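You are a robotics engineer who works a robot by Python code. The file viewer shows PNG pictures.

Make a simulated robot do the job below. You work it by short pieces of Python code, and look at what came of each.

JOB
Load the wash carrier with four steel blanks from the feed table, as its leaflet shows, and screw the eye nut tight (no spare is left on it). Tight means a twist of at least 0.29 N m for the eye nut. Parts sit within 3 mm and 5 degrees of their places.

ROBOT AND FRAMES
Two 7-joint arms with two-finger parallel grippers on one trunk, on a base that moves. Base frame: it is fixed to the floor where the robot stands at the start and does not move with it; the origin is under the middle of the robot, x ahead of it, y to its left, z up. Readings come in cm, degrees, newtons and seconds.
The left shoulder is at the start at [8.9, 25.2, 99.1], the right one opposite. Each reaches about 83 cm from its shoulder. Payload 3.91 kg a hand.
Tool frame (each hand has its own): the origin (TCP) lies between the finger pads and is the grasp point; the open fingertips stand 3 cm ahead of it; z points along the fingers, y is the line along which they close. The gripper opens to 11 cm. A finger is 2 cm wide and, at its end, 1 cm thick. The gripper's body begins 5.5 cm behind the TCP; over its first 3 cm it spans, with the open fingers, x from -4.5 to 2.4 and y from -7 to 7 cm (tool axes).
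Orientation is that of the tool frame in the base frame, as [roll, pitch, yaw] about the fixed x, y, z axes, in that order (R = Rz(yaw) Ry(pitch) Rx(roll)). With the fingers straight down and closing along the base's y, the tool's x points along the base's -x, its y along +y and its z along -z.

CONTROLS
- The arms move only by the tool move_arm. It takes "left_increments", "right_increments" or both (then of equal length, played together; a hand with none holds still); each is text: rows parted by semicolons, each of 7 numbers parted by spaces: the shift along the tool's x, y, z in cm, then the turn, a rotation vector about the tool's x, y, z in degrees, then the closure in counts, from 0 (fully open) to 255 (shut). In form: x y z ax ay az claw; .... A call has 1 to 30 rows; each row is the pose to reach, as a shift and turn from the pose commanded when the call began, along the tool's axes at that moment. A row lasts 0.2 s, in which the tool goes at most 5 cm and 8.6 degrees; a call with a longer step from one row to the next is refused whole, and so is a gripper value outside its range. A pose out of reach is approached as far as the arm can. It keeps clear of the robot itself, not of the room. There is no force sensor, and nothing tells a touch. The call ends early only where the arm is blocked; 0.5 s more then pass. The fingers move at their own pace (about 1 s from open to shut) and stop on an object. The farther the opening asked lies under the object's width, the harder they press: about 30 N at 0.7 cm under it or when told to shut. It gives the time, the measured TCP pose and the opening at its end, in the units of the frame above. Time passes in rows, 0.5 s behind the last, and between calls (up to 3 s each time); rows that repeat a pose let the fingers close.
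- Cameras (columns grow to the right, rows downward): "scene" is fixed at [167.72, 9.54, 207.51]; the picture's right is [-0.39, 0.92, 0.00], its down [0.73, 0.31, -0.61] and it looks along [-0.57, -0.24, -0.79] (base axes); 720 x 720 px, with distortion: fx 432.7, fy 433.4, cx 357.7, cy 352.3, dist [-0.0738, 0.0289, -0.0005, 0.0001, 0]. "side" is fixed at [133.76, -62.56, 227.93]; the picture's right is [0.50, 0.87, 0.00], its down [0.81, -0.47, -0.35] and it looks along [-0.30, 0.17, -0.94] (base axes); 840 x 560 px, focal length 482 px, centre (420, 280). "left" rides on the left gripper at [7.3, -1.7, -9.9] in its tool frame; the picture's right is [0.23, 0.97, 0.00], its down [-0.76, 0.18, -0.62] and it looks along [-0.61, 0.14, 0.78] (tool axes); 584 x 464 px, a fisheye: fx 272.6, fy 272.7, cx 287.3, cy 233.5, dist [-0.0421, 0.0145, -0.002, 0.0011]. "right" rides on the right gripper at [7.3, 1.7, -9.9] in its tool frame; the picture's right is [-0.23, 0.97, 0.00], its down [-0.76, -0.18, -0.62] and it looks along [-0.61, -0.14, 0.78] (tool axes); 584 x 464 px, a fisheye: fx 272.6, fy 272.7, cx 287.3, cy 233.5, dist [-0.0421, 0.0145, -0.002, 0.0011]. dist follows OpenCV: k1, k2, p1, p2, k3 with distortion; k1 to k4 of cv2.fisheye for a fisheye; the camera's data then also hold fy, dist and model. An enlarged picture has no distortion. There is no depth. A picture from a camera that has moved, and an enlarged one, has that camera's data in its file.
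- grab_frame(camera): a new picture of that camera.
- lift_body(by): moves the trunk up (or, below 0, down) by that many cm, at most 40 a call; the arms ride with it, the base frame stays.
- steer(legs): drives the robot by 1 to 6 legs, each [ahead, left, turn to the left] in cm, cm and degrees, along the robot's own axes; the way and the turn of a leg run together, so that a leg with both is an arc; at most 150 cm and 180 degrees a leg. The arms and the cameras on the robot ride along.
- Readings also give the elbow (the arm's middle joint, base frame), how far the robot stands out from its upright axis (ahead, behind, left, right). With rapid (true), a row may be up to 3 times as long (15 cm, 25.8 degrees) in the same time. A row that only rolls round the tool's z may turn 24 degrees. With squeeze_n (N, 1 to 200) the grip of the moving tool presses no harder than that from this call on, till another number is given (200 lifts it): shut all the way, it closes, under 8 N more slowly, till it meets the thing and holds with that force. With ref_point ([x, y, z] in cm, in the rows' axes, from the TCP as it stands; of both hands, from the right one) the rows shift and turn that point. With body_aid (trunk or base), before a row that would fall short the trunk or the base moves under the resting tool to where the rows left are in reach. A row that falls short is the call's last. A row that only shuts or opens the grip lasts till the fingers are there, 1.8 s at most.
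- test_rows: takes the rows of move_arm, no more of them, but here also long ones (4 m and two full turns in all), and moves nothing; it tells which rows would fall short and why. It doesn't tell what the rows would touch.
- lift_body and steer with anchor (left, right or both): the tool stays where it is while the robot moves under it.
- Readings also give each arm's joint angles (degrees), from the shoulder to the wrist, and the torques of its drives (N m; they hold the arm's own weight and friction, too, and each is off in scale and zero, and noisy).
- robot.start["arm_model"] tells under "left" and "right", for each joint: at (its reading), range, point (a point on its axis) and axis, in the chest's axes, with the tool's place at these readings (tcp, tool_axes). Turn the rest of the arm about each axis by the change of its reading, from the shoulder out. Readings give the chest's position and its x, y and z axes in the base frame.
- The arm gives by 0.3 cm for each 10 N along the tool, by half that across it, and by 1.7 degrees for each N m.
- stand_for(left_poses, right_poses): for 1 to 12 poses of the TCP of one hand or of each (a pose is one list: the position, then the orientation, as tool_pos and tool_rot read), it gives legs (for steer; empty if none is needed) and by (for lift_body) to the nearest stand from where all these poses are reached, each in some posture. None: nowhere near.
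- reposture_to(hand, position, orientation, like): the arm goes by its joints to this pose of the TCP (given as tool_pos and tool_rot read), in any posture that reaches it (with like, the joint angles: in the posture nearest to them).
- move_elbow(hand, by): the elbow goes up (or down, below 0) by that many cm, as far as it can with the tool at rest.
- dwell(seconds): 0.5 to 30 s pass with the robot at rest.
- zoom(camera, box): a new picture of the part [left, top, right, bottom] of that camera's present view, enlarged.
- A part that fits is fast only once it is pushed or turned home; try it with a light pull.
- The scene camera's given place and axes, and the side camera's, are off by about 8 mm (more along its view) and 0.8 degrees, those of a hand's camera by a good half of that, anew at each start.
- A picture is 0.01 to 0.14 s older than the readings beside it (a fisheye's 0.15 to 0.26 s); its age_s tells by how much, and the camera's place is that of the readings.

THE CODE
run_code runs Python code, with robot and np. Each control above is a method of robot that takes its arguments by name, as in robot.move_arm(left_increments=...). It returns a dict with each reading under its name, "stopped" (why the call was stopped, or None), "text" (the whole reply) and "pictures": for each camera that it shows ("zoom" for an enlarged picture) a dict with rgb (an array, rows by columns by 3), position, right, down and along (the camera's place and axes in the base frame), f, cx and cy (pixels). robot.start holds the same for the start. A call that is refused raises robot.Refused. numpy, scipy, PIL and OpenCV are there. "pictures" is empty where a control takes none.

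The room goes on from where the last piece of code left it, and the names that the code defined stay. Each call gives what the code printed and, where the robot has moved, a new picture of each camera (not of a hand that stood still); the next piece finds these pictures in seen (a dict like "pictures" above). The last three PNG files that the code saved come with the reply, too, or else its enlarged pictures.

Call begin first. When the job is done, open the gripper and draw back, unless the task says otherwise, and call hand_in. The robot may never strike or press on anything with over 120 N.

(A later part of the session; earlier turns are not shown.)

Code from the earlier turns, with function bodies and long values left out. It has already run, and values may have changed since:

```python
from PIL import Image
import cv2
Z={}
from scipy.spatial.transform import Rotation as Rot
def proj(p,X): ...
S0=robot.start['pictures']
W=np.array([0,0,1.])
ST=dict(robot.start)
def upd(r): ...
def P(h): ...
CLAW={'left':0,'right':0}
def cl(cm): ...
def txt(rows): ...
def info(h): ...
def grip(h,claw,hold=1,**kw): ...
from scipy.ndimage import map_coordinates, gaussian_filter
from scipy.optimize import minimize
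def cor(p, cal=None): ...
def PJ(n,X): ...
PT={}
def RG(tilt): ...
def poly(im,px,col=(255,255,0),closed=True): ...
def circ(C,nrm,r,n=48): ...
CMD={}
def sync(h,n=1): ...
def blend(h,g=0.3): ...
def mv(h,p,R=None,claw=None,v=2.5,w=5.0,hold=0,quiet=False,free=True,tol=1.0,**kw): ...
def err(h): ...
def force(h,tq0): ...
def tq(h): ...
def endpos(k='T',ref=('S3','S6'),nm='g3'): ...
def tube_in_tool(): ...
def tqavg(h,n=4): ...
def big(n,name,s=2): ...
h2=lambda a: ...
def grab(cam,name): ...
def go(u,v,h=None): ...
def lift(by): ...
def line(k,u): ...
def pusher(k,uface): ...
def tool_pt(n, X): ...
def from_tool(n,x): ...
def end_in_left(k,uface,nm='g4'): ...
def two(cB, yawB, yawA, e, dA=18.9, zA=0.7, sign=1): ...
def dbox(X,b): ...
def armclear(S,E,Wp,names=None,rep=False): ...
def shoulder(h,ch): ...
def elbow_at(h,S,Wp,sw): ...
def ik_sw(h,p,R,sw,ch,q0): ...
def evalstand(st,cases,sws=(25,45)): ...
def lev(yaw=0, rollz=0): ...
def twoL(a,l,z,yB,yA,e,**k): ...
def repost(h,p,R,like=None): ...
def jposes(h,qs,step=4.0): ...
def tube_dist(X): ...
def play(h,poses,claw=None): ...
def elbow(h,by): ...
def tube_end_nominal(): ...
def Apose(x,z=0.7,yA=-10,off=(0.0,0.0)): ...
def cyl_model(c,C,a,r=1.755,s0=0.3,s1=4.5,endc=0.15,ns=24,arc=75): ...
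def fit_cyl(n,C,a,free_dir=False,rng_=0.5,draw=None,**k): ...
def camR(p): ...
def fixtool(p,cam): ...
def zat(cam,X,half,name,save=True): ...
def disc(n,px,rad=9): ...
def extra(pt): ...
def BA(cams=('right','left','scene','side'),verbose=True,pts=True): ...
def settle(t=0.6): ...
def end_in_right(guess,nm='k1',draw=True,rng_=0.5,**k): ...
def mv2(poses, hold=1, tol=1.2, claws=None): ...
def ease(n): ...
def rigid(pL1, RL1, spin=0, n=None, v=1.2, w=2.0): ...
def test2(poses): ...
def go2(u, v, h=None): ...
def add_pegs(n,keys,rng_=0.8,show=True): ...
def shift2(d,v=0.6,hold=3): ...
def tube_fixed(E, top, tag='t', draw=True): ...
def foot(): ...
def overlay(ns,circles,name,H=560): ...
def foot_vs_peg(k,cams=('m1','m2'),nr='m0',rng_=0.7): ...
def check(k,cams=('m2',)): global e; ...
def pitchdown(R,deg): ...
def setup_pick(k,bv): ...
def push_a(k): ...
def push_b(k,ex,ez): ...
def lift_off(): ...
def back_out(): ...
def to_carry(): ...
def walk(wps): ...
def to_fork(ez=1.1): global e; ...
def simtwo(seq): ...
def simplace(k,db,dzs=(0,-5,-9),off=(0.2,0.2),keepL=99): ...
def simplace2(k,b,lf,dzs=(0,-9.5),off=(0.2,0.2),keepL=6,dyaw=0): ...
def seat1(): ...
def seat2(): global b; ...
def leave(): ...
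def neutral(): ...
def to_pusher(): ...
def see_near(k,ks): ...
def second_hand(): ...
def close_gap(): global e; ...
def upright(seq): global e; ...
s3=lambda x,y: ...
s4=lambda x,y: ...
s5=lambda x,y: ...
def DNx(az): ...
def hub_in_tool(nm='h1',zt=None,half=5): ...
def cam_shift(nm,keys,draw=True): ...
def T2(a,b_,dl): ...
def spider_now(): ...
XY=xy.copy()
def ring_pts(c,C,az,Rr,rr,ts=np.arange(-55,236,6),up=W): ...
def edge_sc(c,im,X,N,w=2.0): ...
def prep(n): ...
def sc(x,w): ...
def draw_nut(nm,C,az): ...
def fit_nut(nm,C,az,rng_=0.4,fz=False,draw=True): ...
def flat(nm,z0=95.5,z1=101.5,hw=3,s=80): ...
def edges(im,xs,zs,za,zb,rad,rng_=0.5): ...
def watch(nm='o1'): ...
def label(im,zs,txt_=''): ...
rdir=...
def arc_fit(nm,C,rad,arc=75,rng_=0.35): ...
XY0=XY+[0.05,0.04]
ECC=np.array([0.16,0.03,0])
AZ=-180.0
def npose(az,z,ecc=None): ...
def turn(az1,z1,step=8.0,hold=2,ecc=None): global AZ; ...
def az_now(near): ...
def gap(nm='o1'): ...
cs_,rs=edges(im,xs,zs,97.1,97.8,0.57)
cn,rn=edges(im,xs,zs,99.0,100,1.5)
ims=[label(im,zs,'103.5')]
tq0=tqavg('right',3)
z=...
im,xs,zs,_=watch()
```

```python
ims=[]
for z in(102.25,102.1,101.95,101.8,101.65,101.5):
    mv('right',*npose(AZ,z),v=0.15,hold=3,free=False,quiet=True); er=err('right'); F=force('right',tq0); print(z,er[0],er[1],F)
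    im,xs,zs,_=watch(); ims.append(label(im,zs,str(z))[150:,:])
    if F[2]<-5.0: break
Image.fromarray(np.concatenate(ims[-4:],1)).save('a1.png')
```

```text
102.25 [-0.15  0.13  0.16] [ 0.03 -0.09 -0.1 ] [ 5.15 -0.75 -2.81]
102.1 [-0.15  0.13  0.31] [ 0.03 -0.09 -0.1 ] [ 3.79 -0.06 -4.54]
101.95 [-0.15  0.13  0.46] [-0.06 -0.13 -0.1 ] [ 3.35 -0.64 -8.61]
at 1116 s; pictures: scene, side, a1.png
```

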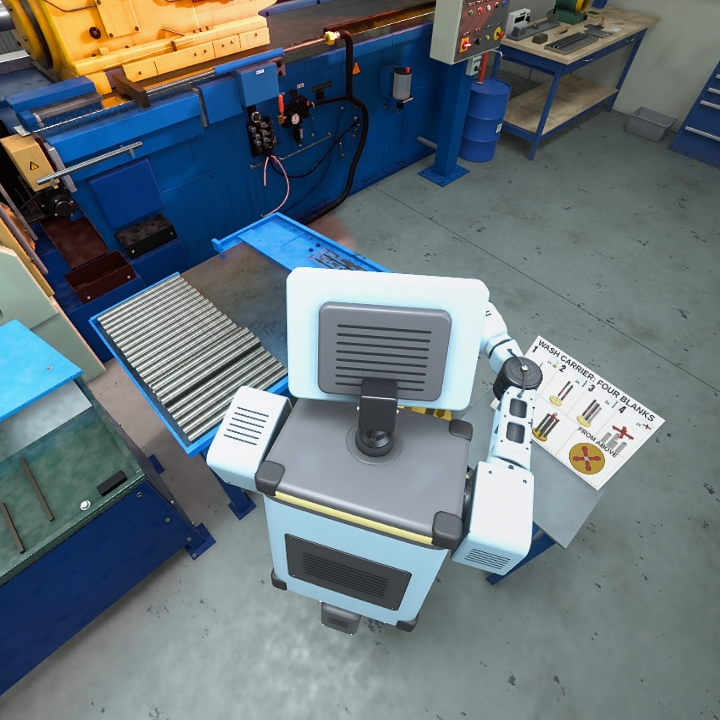

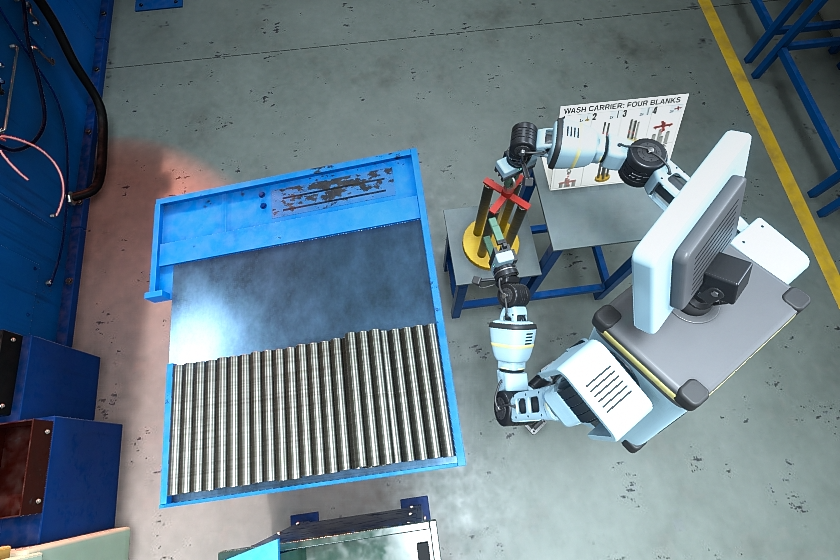

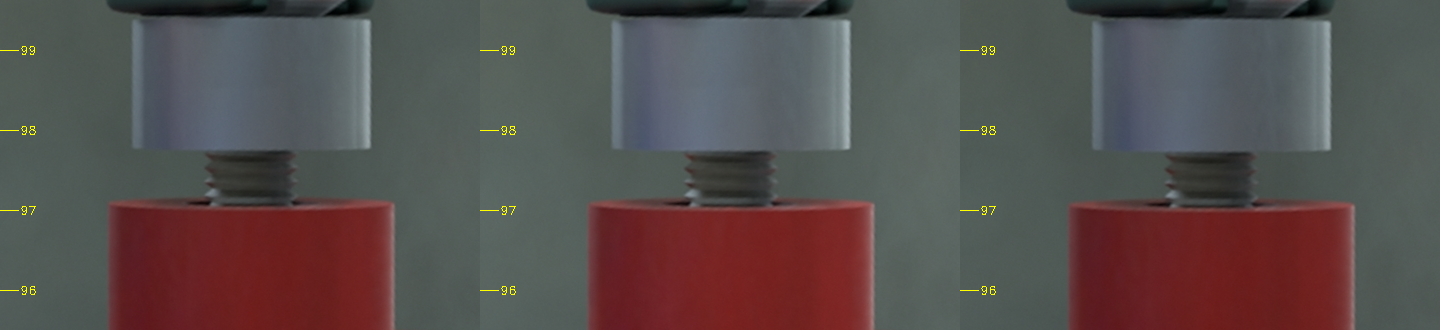

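```python
def nut_z(show=None):
    im,xs,zs,_=watch(); g=gaussian_filter(im.astype(float),(1,1,0)); m=((xs>-1.1)&(xs<-0.7))|((xs>0.9)&(xs<1.3)); col=g[:,m].mean(1)
    dg=np.linalg.norm(np.gradient(col,axis=0),axis=1); red=col[:,0]-col[:,1]
    ih=np.argmax(np.gradient(red)*((zs>96.7)&(zs<97.4))); zh=zs[ih]
    blue=col[:,2]; sel=(zs>zh+0.05)&(zs<98.0); i=np.argmin(np.gradient(blue)*sel); zn=zs[i]
    if show is not None: show.append(label(im,zs,'')[130:,:]); cv2.putText(show[-1],'az %d gap %.3f'%(AZ,zn-zh),(60,300),0,0.6,(255,255,0))
    return zn,zh
ims=[]
mv('right',*npose(AZ,102.1),v=0.15,hold=2,free=False,quiet=True); print(nut_z(ims))
for az in(-60,-145,-230):
    z=CMD['right'][0][2]-0.175*abs(az-AZ)/360
    turn(az,z,step=6,hold=3); er=err('right'); print(az,round(z,2),er[0],er[1],force('right',tq0),'tq7',tq('right')[6],'open',ST['right_opening'],nut_z(ims))
Image.fromarray(np.concatenate(ims[-4:],1)).save('a1.png')
```

```text
(np.float64(97.16249999999901), np.float64(97.03749999999899))
-60 102.06 [-0.23  0.01  0.22] [-0.14  0.04 -0.1 ] [ 4.92 -2.8  -6.15] tq7 0.04 open 0.97 (np.float64(97.14999999999901), np.float64(97.02499999999898))
-145 102.02 [-0.24  0.09  0.26] [0.16 0.12 0.3 ] [ 1.8  -3.71 -5.99] tq7 0.04 open 0.97 (np.float64(97.14999999999901), np.float64(97.02499999999898))
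-230 101.98 [-0.23  0.08  0.28] [ 0.  -0.   0.1] [ 2.74 -2.01 -5.8 ] tq7 0.08 open 0.97 (np.float64(97.14999999999901), np.float64(97.01249999999898))
at 1127 s; pictures: scene, right, side, a1.png
```

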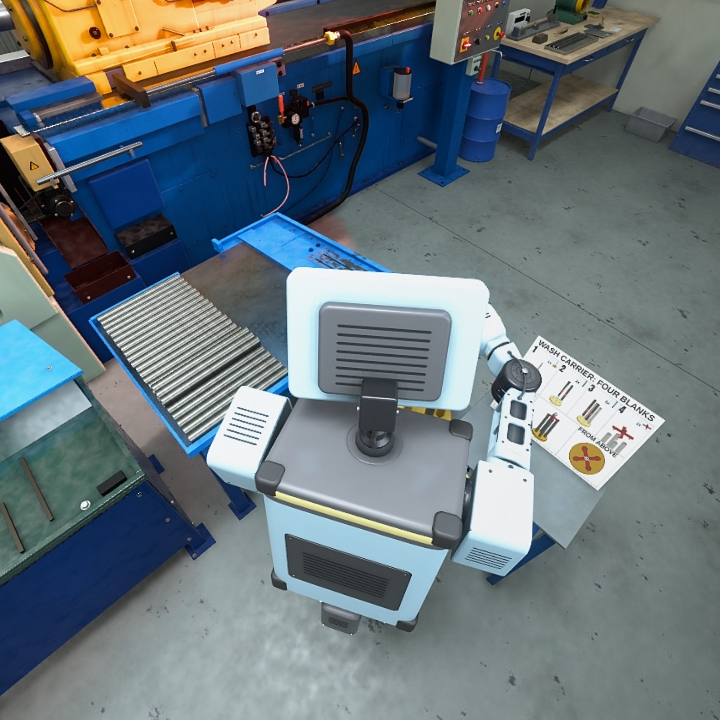

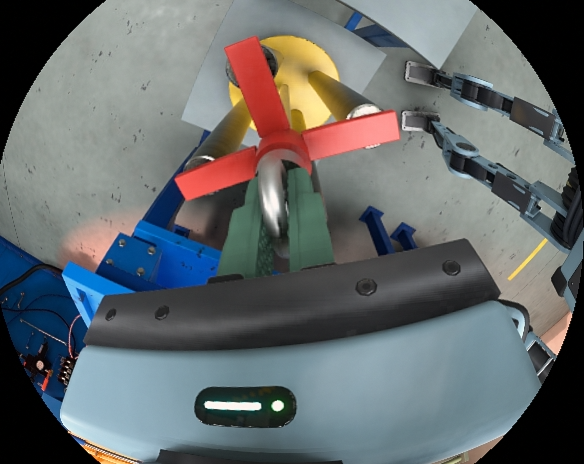

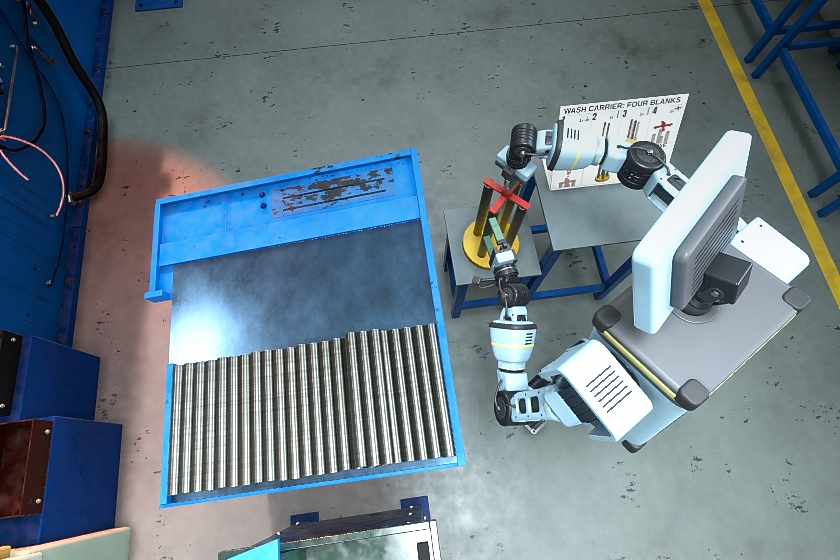

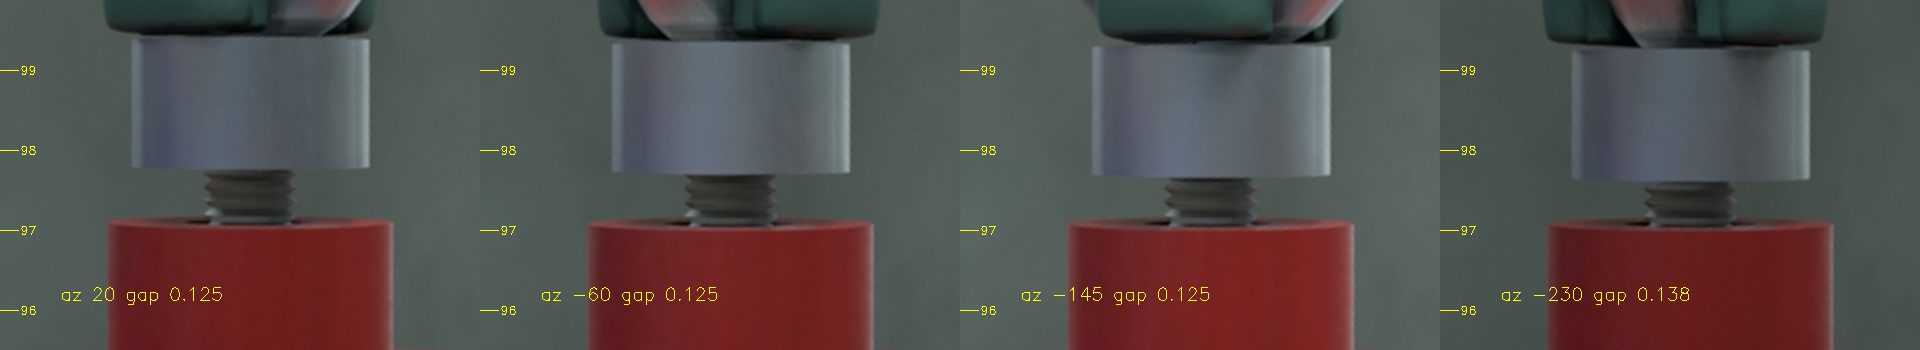

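```python
def nut_z(show=None):
    im,xs,zs,_=watch(); g=gaussian_filter(im.astype(float),(1,1,0)); m=((xs>-1.1)&(xs<-0.7))|((xs>0.9)&(xs<1.3)); col=g[:,m].mean(1)
    red=col[:,0]-col[:,1]; zh=zs[np.argmax(np.gradient(red)*((zs>96.7)&(zs<97.4)))]
    m2=(xs>-0.6)&(xs<0.9); zt=zs[np.argmax(np.gradient(g[:,m2].mean(1)[:,2])*((zs>98.4)&(zs<99.6)))]
    gp=zt-1.65-zh
    if show is not None: show.append(label(im,zs,'')[130:,:]); cv2.putText(show[-1],'az %d gap %.2f'%(AZ,gp),(60,300),0,0.6,(255,255,0))
    return round(float(gp),3)
ims=[]; print(nut_z(ims))
mv('right',*npose(AZ,102.55),v=0.15,hold=3,free=False,quiet=True); print('pull',err('right')[0],force('right',tq0),nut_z(ims))
ZN=102.24
mv('right',*npose(AZ,ZN),v=0.15,hold=2,free=False,quiet=True); print('neutral',err('right')[0],force('right',tq0))
grip('right',cl(6.3),hold=2)
ECC=np.zeros(3); ZN+=0.1
turn(-50,ZN,step=8,hold=2)
zat('right',np.r_[PT['post'][:2],100.5],4.5,'n2'); C3,a3=fit_nut('n2',np.r_[PT['post'][:2],101.25],-50,rng_=0.25)
print(nut_z(ims))
Image.fromarray(np.concatenate(ims[-4:],1)).save('a1.png')
```

```text
0.613
pull [-0.23  0.08 -0.29] [ 1.9  -2.21  5.96] 0.625
neutral [-0.23  0.08  0.02] [ 2.56 -1.98  1.06]
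right opening 6.34
n2 nut [ 72.28  31.72 101.25] az -49.5 score 2.83 [-0.21 -0.04  0.97]
0.613
at 1136 s; pictures: scene, right, side, n2.png, a1.png
```

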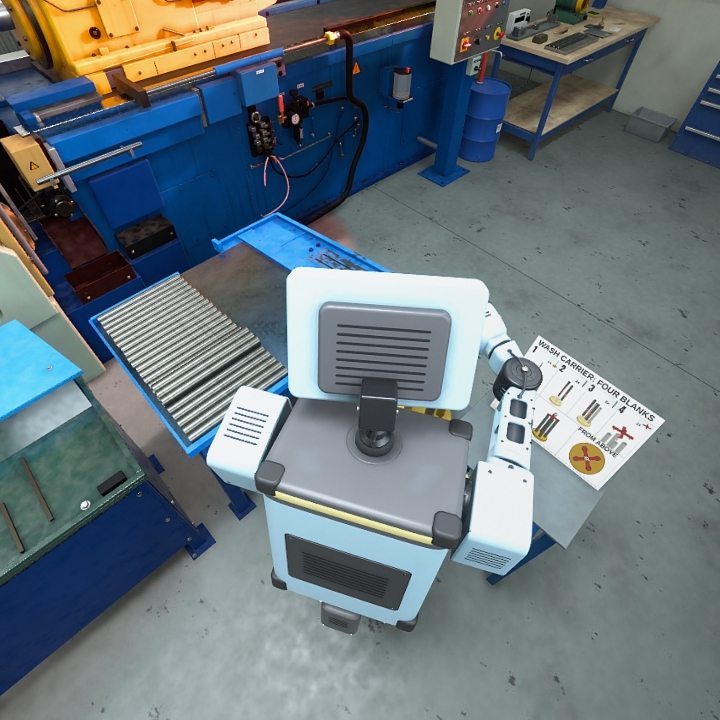

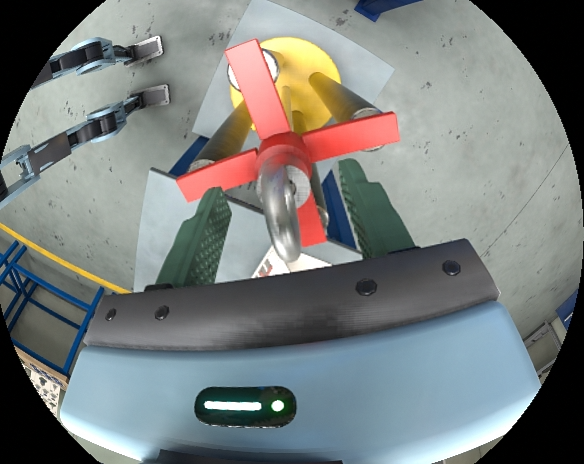

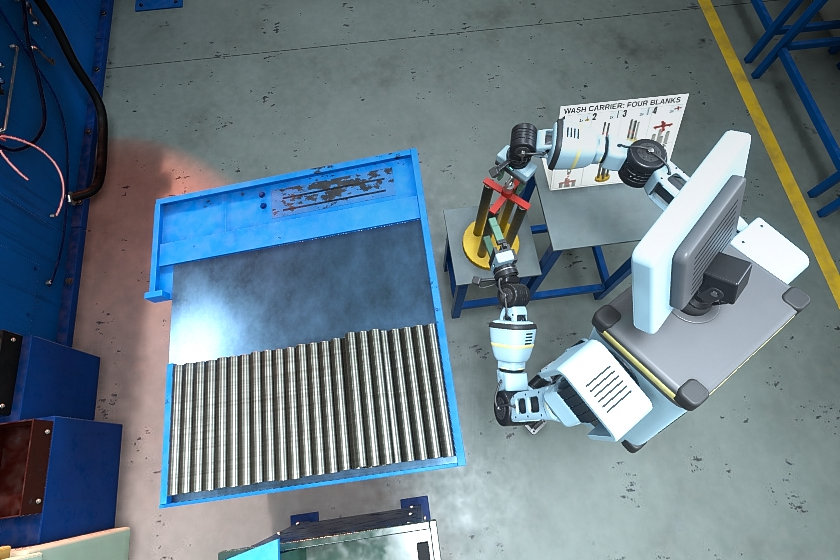

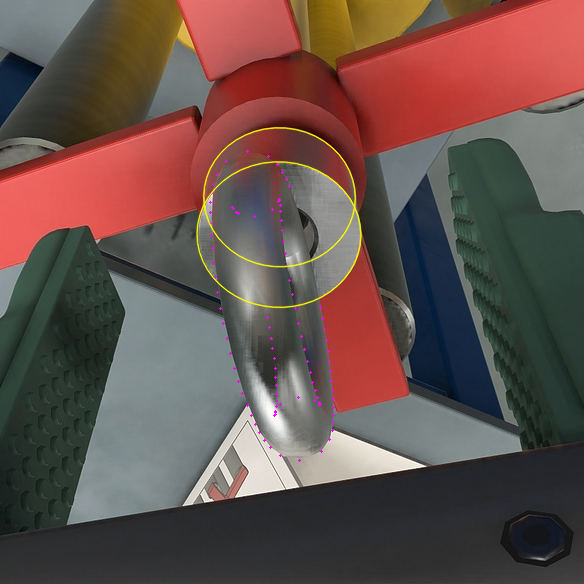

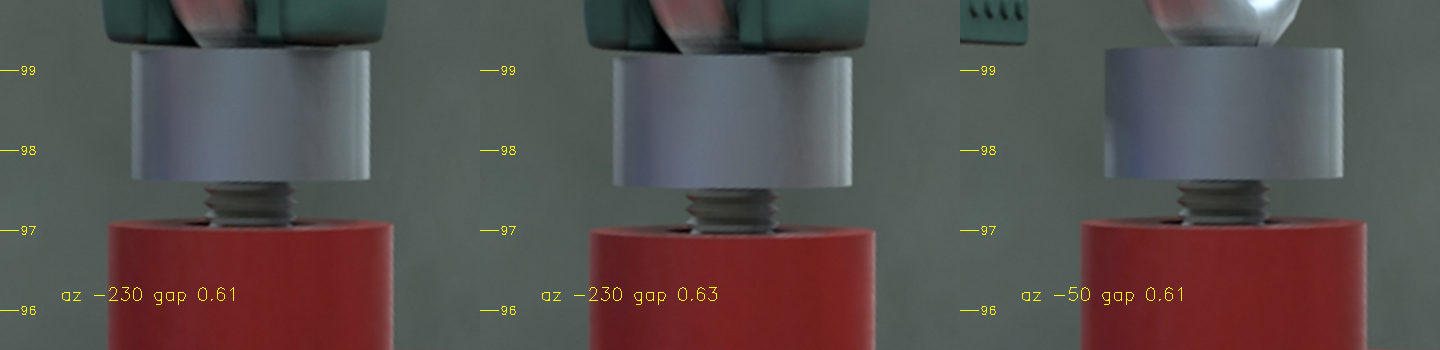

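```python
def regrip():
    grip('right',cl(1.8),hold=1); grip('right',255,hold=3)
def stroke():
    global ZN
    regrip()
    if abs(ST['right_opening']-0.97)>0.12: raise RuntimeError('odd grip')
    for az in(-110,-170,-230):
        turn(az,ZN-0.0875*(-50-az)/180-0.05,step=7.5,hold=2); er=err('right'); t7=tq('right')[6]
        if t7>0.2 or abs(er[1][2])>0.6 or ST['right_opening']>1.05: print('resistance at',az,er,t7,ST['right_opening']); return False
    ZN-=0.0875
    print('end',er[0],er[1],force('right',tq0),'tq7',t7,'open',ST['right_opening'],'gap',nut_z(ims))
    grip('right',cl(6.3),hold=2); turn(-50,ZN,step=8,hold=2); return True
ims=[]
for i in range(5):
    if not stroke(): break
Image.fromarray(np.concatenate(ims[-4:],1)).save('a1.png'); info('right')
```

```text
right opening 1.77
right opening 0.97
end [-0.34  0.11  0.13] [ 0.15  0.13 -0.1 ] [ 6.36 -1.37 -1.49] tq7 0.0 open 0.97 gap 0.525
right opening 6.24
right opening 1.78
right opening 0.93
end [-0.29  0.21  0.03] [-0.14  0.01 -0.2 ] [ 6.44 -1.73 -1.73] tq7 0.09 open 0.93 gap 0.438
right opening 6.25
right opening 1.84
right opening 0.96
end [-0.31  0.09 -0.02] [-0.  0. -0.] [ 4.31 -2.58 -1.8 ] tq7 0.14 open 0.96 gap 0.338
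right opening 6.31
right opening 1.79
right opening 1.02
end [-0.25  0.19 -0.02] [-0.08 -0.06 -0.4 ] [ 5.1 -2.8 -4.6] tq7 0.1 open 1.02 gap 0.25
right opening 6.3
right opening 1.8
right opening 0.95
end [-0.22  0.17 -0.04] [-0.08 -0.06 -0.4 ] [ 3.67 -4.43 -4.24] tq7 0.02 open 0.95 gap 0.15
right opening 6.25
right tcp [ 72.44  31.53 101.76] z [ 0.  0. -1.] x [ 0.64 -0.77  0.  ] open 6.25 elb [ 84.  60. 122.] q [ 98.   9. -88.  53. -94.  88. -57.]
at 1210 s; pictures: scene, right, side, a1.png
```

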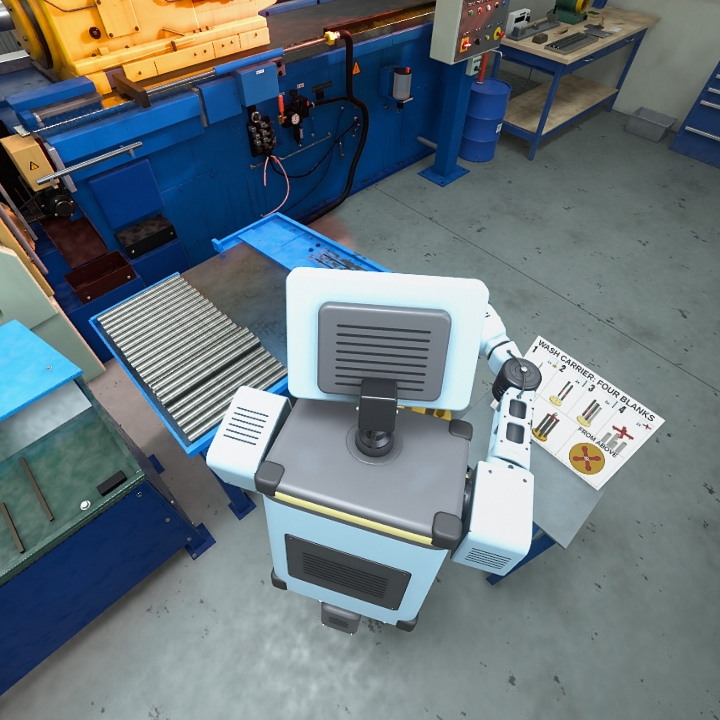

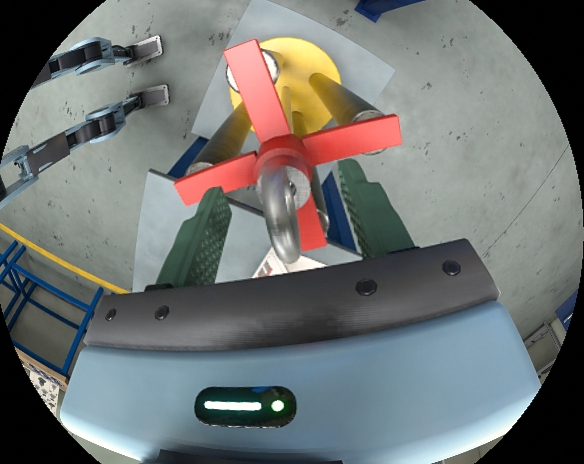

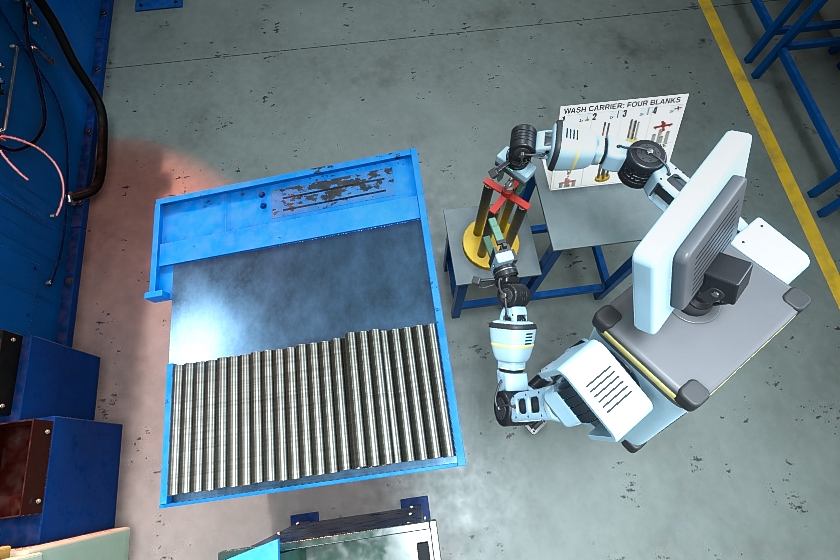

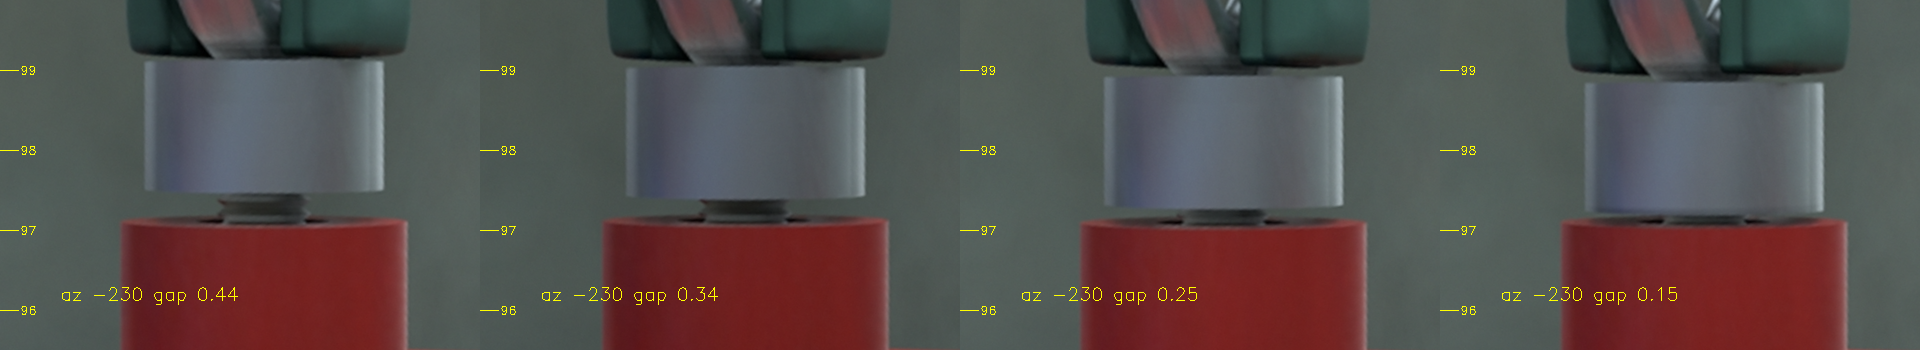

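```python
XY0=XY0+[-0.14,0.08]
mv('right',*npose(AZ,ZN-0.03),v=0.2,hold=2,free=False,quiet=True)
print('tq7 free',[round(float(upd(robot.dwell(seconds=0.5))['right_joint torques'][6]),2) for i in range(5)])
def fine(azs,lim=0.22):
    for az in azs:
        turn(az,ZN-0.0875*(-50-az)/180-0.05,step=5,hold=2); er=err('right'); t7=tq('right')[6]
        print(az,'lag %.2f'%er[1][2],'tq7',t7,'open',ST['right_opening'],'q7',ST['right_joint angles'][6])
        if t7>lim or ST['right_opening']>1.1: return False
    return True
ims=[]
regrip(); done=not fine(range(-65,-231,-15)); print('gap',nut_z(ims),force('right',tq0))
Image.fromarray(np.concatenate(ims[-4:],1)).save('a1.png')
```

```text
tq7 free [-0.03, 0.05, -0.01, 0.05, 0.0]
right opening 1.88
right opening 0.96
-65 lag -0.10 tq7 0.02 open 0.96 q7 -41.8
-80 lag 0.00 tq7 0.1 open 0.96 q7 -26.8
-95 lag 0.10 tq7 0.11 open 0.96 q7 -11.8
-110 lag 0.10 tq7 -0.02 open 0.96 q7 3.2
-125 lag 0.00 tq7 0.08 open 0.96 q7 18.3
-140 lag -0.20 tq7 0.07 open 0.96 q7 33.3
-155 lag -0.10 tq7 -0.07 open 0.96 q7 48.3
-170 lag -0.30 tq7 -0.09 open 0.96 q7 63.4
-185 lag -0.30 tq7 -0.03 open 0.96 q7 78.4
-200 lag -0.30 tq7 0.09 open 0.96 q7 93.4
-215 lag -0.10 tq7 0.06 open 0.96 q7 108.1
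-230 lag -0.20 tq7 0.11 open 0.96 q7 123.2
gap 0.063 [ 1.64  1.16 -3.28]
at 1229 s; pictures: scene, right, side, a1.png
```

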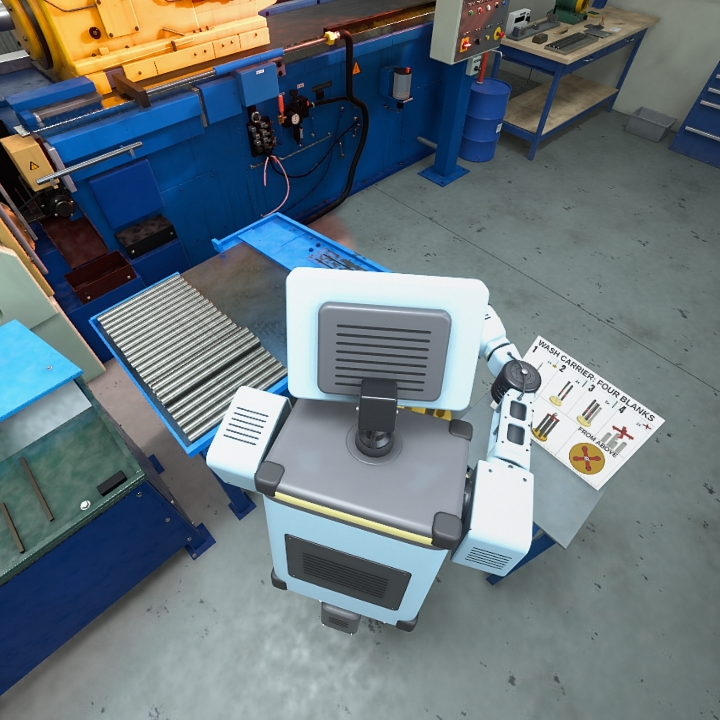

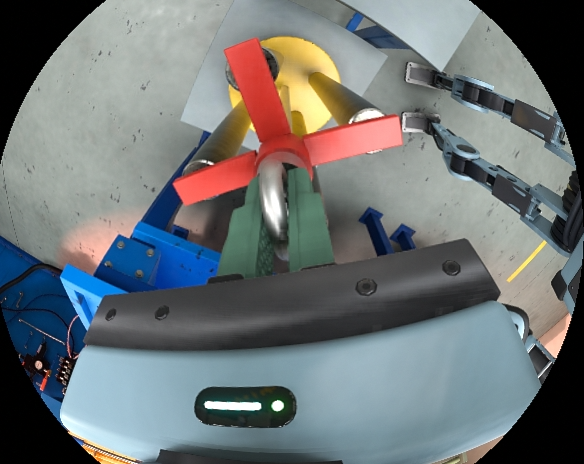

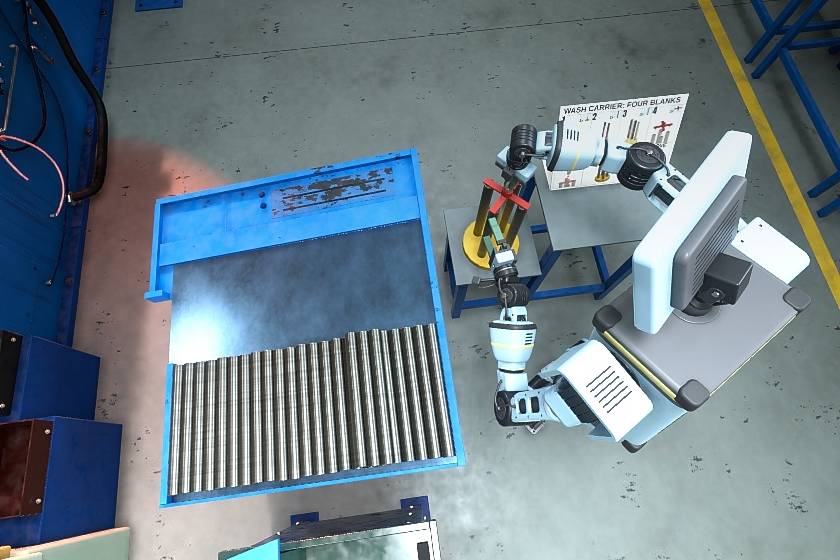

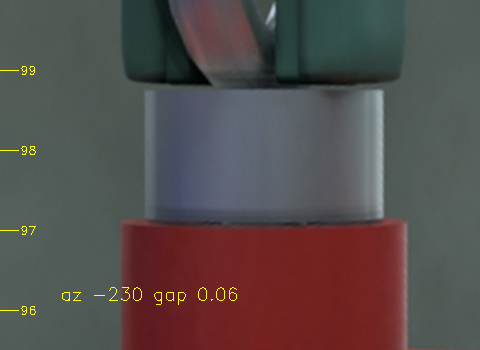

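```python
ZN-=0.1
grip('right',cl(6.3),hold=2); turn(-50,ZN,step=8,hold=2)
regrip(); done=not fine(range(-56,-231,-6),lim=0.24); print('gap',nut_z(ims),force('right',tq0),AZ)
print('tq7',[round(float(upd(robot.dwell(seconds=0.5))['right_joint torques'][6]),2) for i in range(5)])
Image.fromarray(np.concatenate(ims[-4:],1)).save('a1.png')
```

```text
right opening 6.31
right opening 1.82
right opening 0.97
-56 lag 0.10 tq7 0.04 open 0.97 q7 -50.9
-62 lag 0.20 tq7 0.06 open 0.97 q7 -45.1
-68 lag 0.10 tq7 0.05 open 0.97 q7 -39.1
-74 lag -0.20 tq7 -0.03 open 0.97 q7 -32.7
-80 lag 0.30 tq7 0.05 open 0.97 q7 -27.1
-86 lag 0.30 tq7 0.1 open 0.97 q7 -21.1
-92 lag -0.00 tq7 -0.1 open 0.97 q7 -14.9
-98 lag 0.10 tq7 0.07 open 0.97 q7 -9.0
-104 lag 0.10 tq7 -0.09 open 0.97 q7 -3.0
-110 lag -0.00 tq7 0.04 open 0.97 q7 2.9
-116 lag 0.10 tq7 -0.09 open 0.97 q7 8.8
-122 lag 0.20 tq7 -0.01 open 0.97 q7 14.8
-128 lag 0.30 tq7 0.12 open 0.97 q7 20.7
-134 lag 0.10 tq7 0.08 open 0.97 q7 26.7
-140 lag -0.20 tq7 -0.1 open 0.97 q7 33.1
-146 lag 0.20 tq7 0.12 open 0.97 q7 38.7
-152 lag 0.20 tq7 -0.17 open 0.97 q7 44.7
-158 lag 0.20 tq7 0.11 open 0.97 q7 50.7
-164 lag 0.30 tq7 -0.01 open 0.97 q7 56.6
-170 lag 0.20 tq7 0.28 open 0.97 q7 62.7
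gap 0.0 [ 0.87  0.9  -1.19] -170.0
tq7 [0.27, 0.23, 0.25, 0.22, 0.2]
at 1258 s; pictures: scene, right, side, a1.png
```

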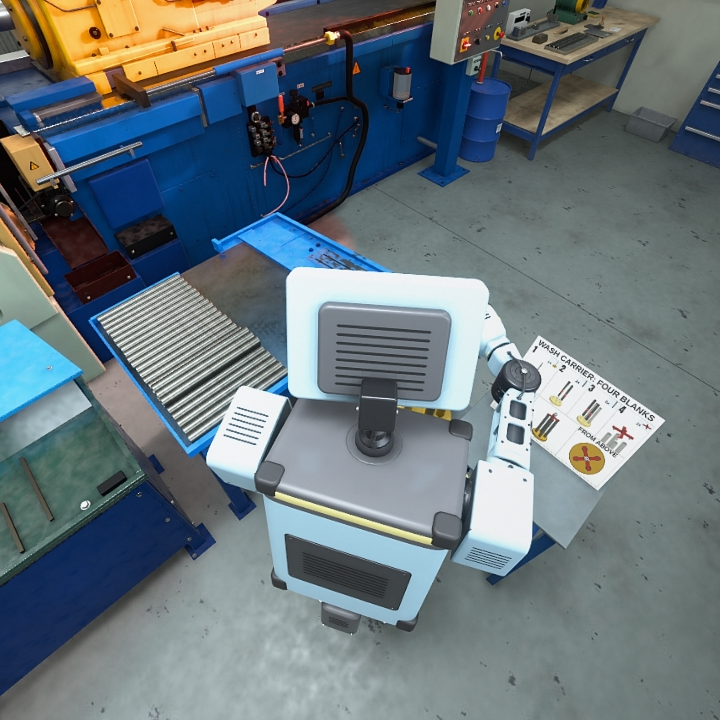

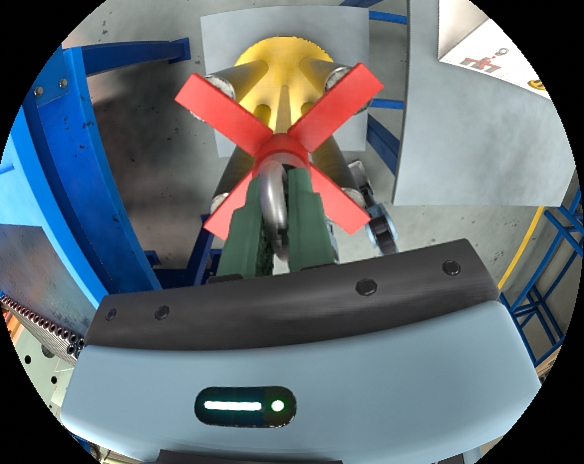

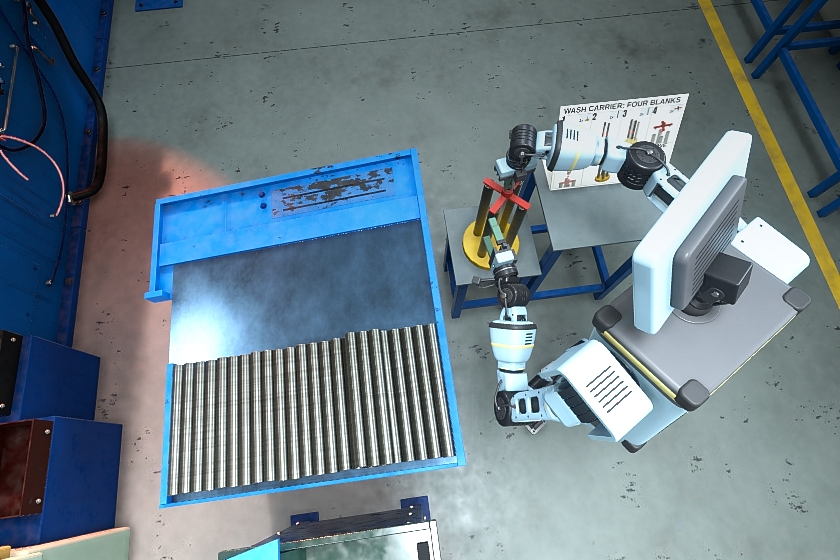

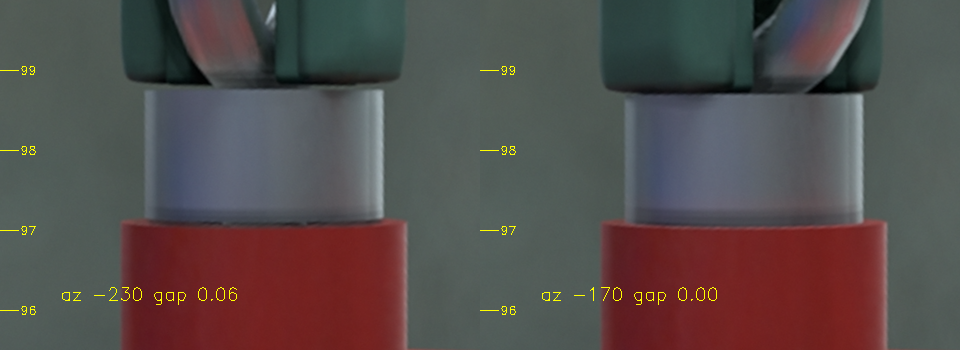

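```python
zc=CMD['right'][0][2]
def t7avg(n=3): return np.mean([tq('right')[6]]+[upd(robot.dwell(seconds=0.5))['right_joint torques'][6] for i in range(n)])
for i in range(20):
    turn(AZ-2,zc,step=1,hold=2); t7=t7avg(); er=err('right')
    print(AZ,'tq7 %.2f'%t7,'lag %.2f'%er[1][2],'q7',ST['right_joint angles'][6],'open',ST['right_opening'])
    if t7>0.55 or ST['right_opening']>1.15: break
zat('side',PT['post']+[0,0,-3],11,'a2'); zat('right',np.r_[PT['post'][:2],100.0],4.5,'n2')
```

```text
-172.0 tq7 0.31 lag 0.30 q7 64.5 open 0.97
-174.0 tq7 0.11 lag 0.30 q7 66.6 open 0.97
-176.0 tq7 0.12 lag 0.30 q7 68.6 open 0.97
-178.0 tq7 0.29 lag 0.30 q7 70.6 open 0.97
-180.0 tq7 0.28 lag 0.40 q7 72.5 open 0.97
-182.0 tq7 0.32 lag 0.30 q7 74.4 open 0.97
-184.0 tq7 0.35 lag 0.50 q7 76.4 open 0.97
-186.0 tq7 0.33 lag 0.50 q7 78.4 open 0.97
-188.0 tq7 0.34 lag 0.60 q7 80.2 open 0.97
-190.0 tq7 0.48 lag 0.60 q7 82.2 open 0.97
-192.0 tq7 0.50 lag 0.70 q7 84.1 open 0.97
-194.0 tq7 0.45 lag 0.70 q7 86.1 open 0.97
-196.0 tq7 0.52 lag 0.70 q7 88.2 open 0.97
-198.0 tq7 0.50 lag 0.80 q7 90.1 open 0.98
-200.0 tq7 0.49 lag 0.80 q7 92.0 open 0.98
-202.0 tq7 0.68 lag 0.90 q7 93.9 open 0.99
at 1297 s; pictures: scene, right, side, a2.png, n2.png
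```

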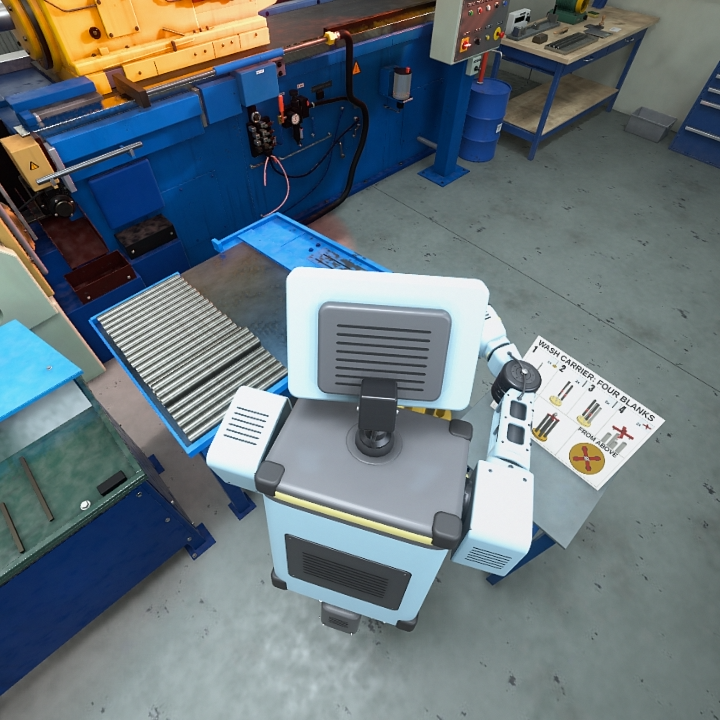

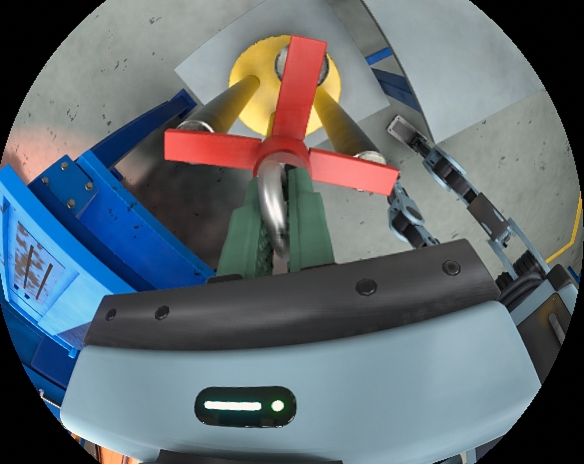

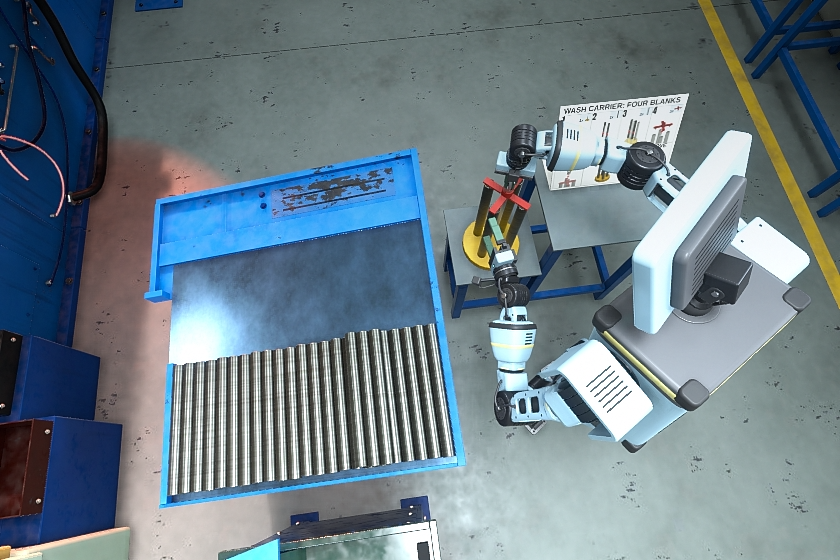

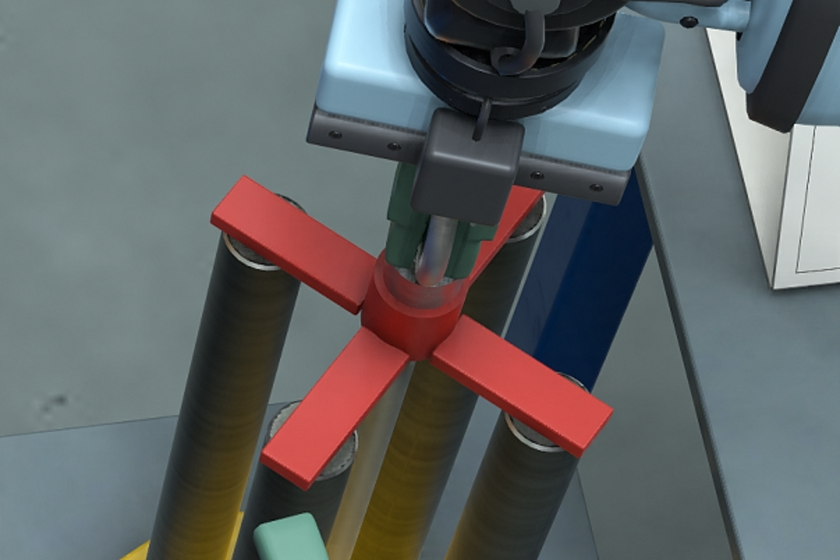

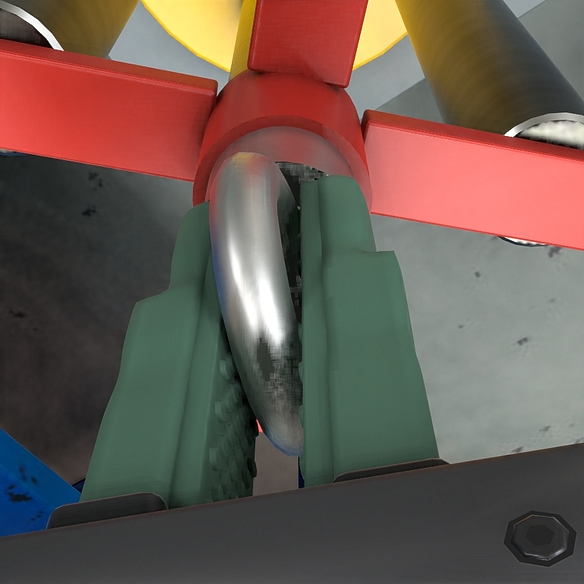

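```python
grip('right',cl(6.3),hold=3)
print('tq7 free %.2f'%t7avg(4))
zat('right',np.r_[PT['post'][:2],100.0],4.5,'n2'); C4,a4=fit_nut('n2',np.r_[PT['post'][:2],100.65],AZ+2,rng_=0.25); rel4=a4-az_now(AZ)
A0=AZ; turn(a4,zc,step=1,hold=2)
regrip()
for i in range(10):
    turn(AZ-0.5,zc,step=0.5,hold=2); t7=t7avg(); er=err('right'); print(round(AZ,1),'tq7 %.2f'%t7,'lag %.2f'%er[1][2])
    if t7>0.35 and er[1][2]>0.55: break
grip('right',cl(6.3),hold=3); turn(A0,zc,step=1,hold=3)
zat('right',np.r_[PT['post'][:2],100.0],4.5,'n3'); C5,a5=fit_nut('n3',np.r_[PT['post'][:2],100.65],AZ+2,rng_=0.25); print('ring az before, after',a4,a5)
```

```text
right opening 6.36
tq7 free -0.01
n2 nut [ 72.22  31.66 100.65] az -199.0 score 2.77 [-0.1  -0.05  0.87]
right opening 1.76
right opening 0.97
-199.5 tq7 0.25 lag 0.13
-200.0 tq7 0.20 lag 0.53
-200.5 tq7 0.38 lag 0.63
right opening 6.32
n3 nut [ 72.27  31.63 100.65] az -199.2 score 2.76 [-0.11 -0.07  0.96]
ring az before, after -199.02576198158584 -199.21327551366116
at 1313 s; pictures: scene, right, side, n2.png, n3.png
```

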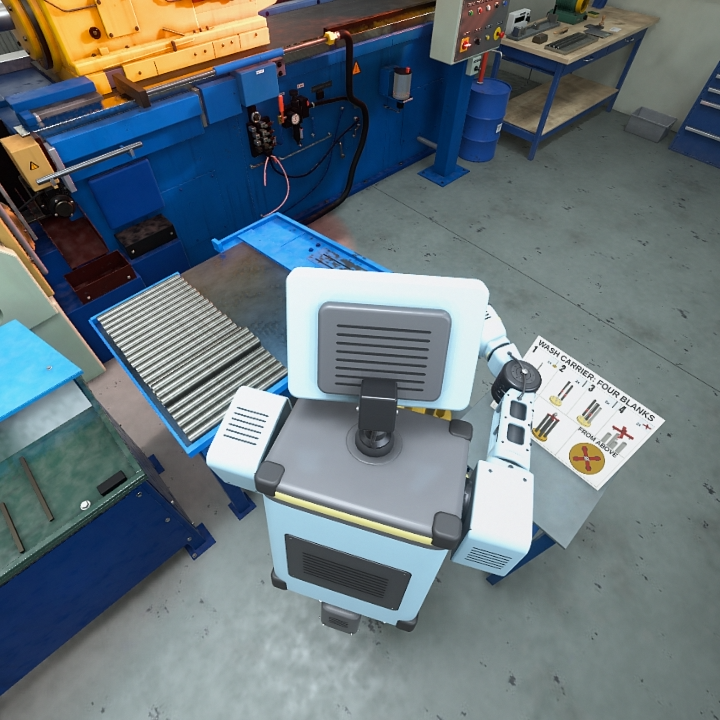

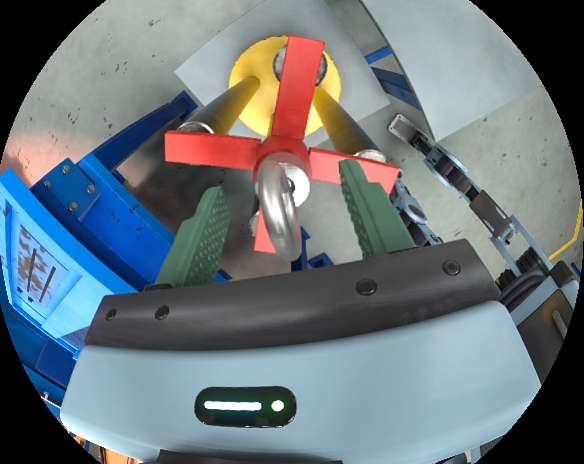

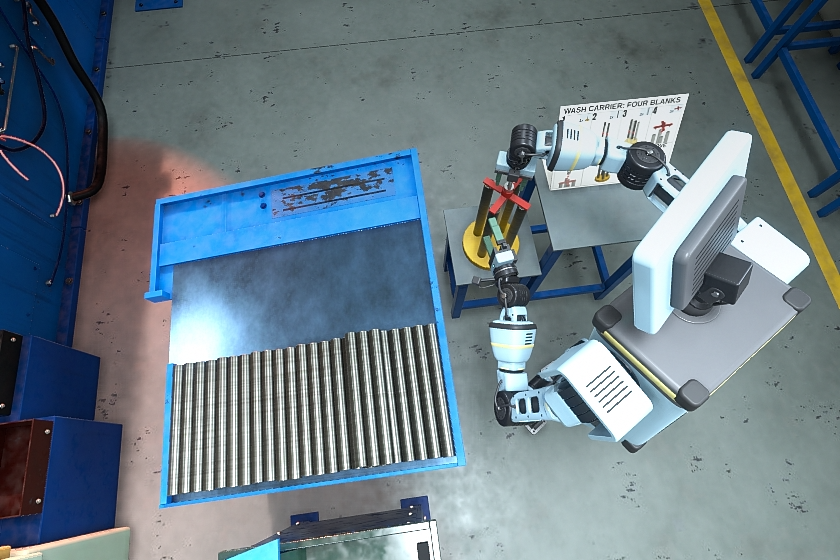

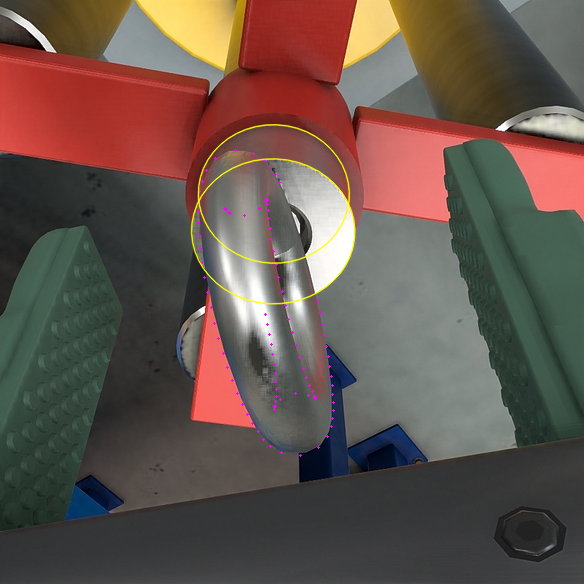

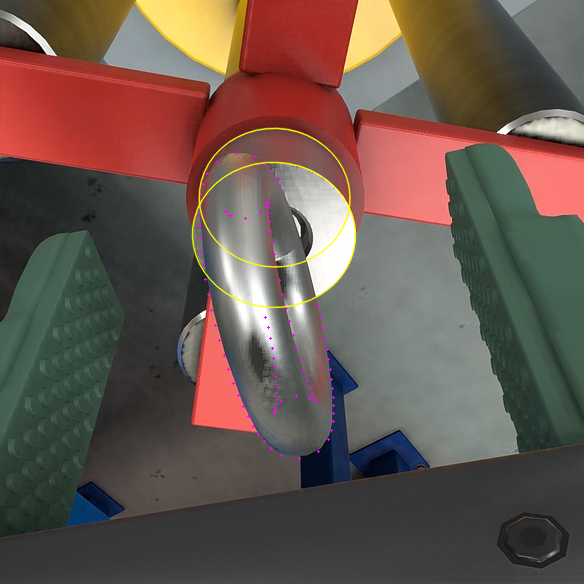

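```python
p,R=CMD['right']; mv('right',p+[0,0,11],R,v=1.5,hold=1); grip('right',0,hold=2)
zat('left',PT['post']+[0,0,-1],9,'f0')
go(150,62,-150); go(168,98,-150); settle(1.5)
zat('scene',PT['post']+[0,0,-17],27,'f1',save=False); zat('side',PT['post']+[0,0,-17],27,'f2',save=False)
Image.fromarray(np.concatenate([Z['f1']['rgb'][60:680],cv2.resize(Z['f2']['rgb'],(930,620))],1)).save('f1.png')
def getrgb(x): return x['rgb'] if isinstance(x,dict) else x
a=getrgb(S0['side']); b2=robot.grab_frame(camera='side')['pictures']['side']['rgb']
dif=np.abs(gaussian_filter(a.astype(float),(1,1,0))-gaussian_filter(b2.astype(float),(1,1,0))).max(2)
Image.fromarray(np.concatenate([a,np.repeat(np.clip(dif*4,0,255).astype(np.uint8)[...,None],3,2)],1)).save('f3.png')
print(ST['left_opening'],ST['right_opening'])
```

```text
right tcp [ 72.23  31.76 112.59] z [ 0. -0. -1.] x [-0.93  0.37 -0.  ] open 6.32 elb [ 84.  60. 127.] q [106.   9. -82.  51. -92.  99.  94.]
right opening 10.99
base uv [ 149.9   62.  -150.1] [65.8, 28.0, 39.6, 34.5]
base uv [ 168.2   97.9 -150.5] [65.8, 28.0, 39.6, 34.5]
11.0 10.99
at 1323 s; pictures: scene, right, left, side, f0.png, f1.png, f3.png
```

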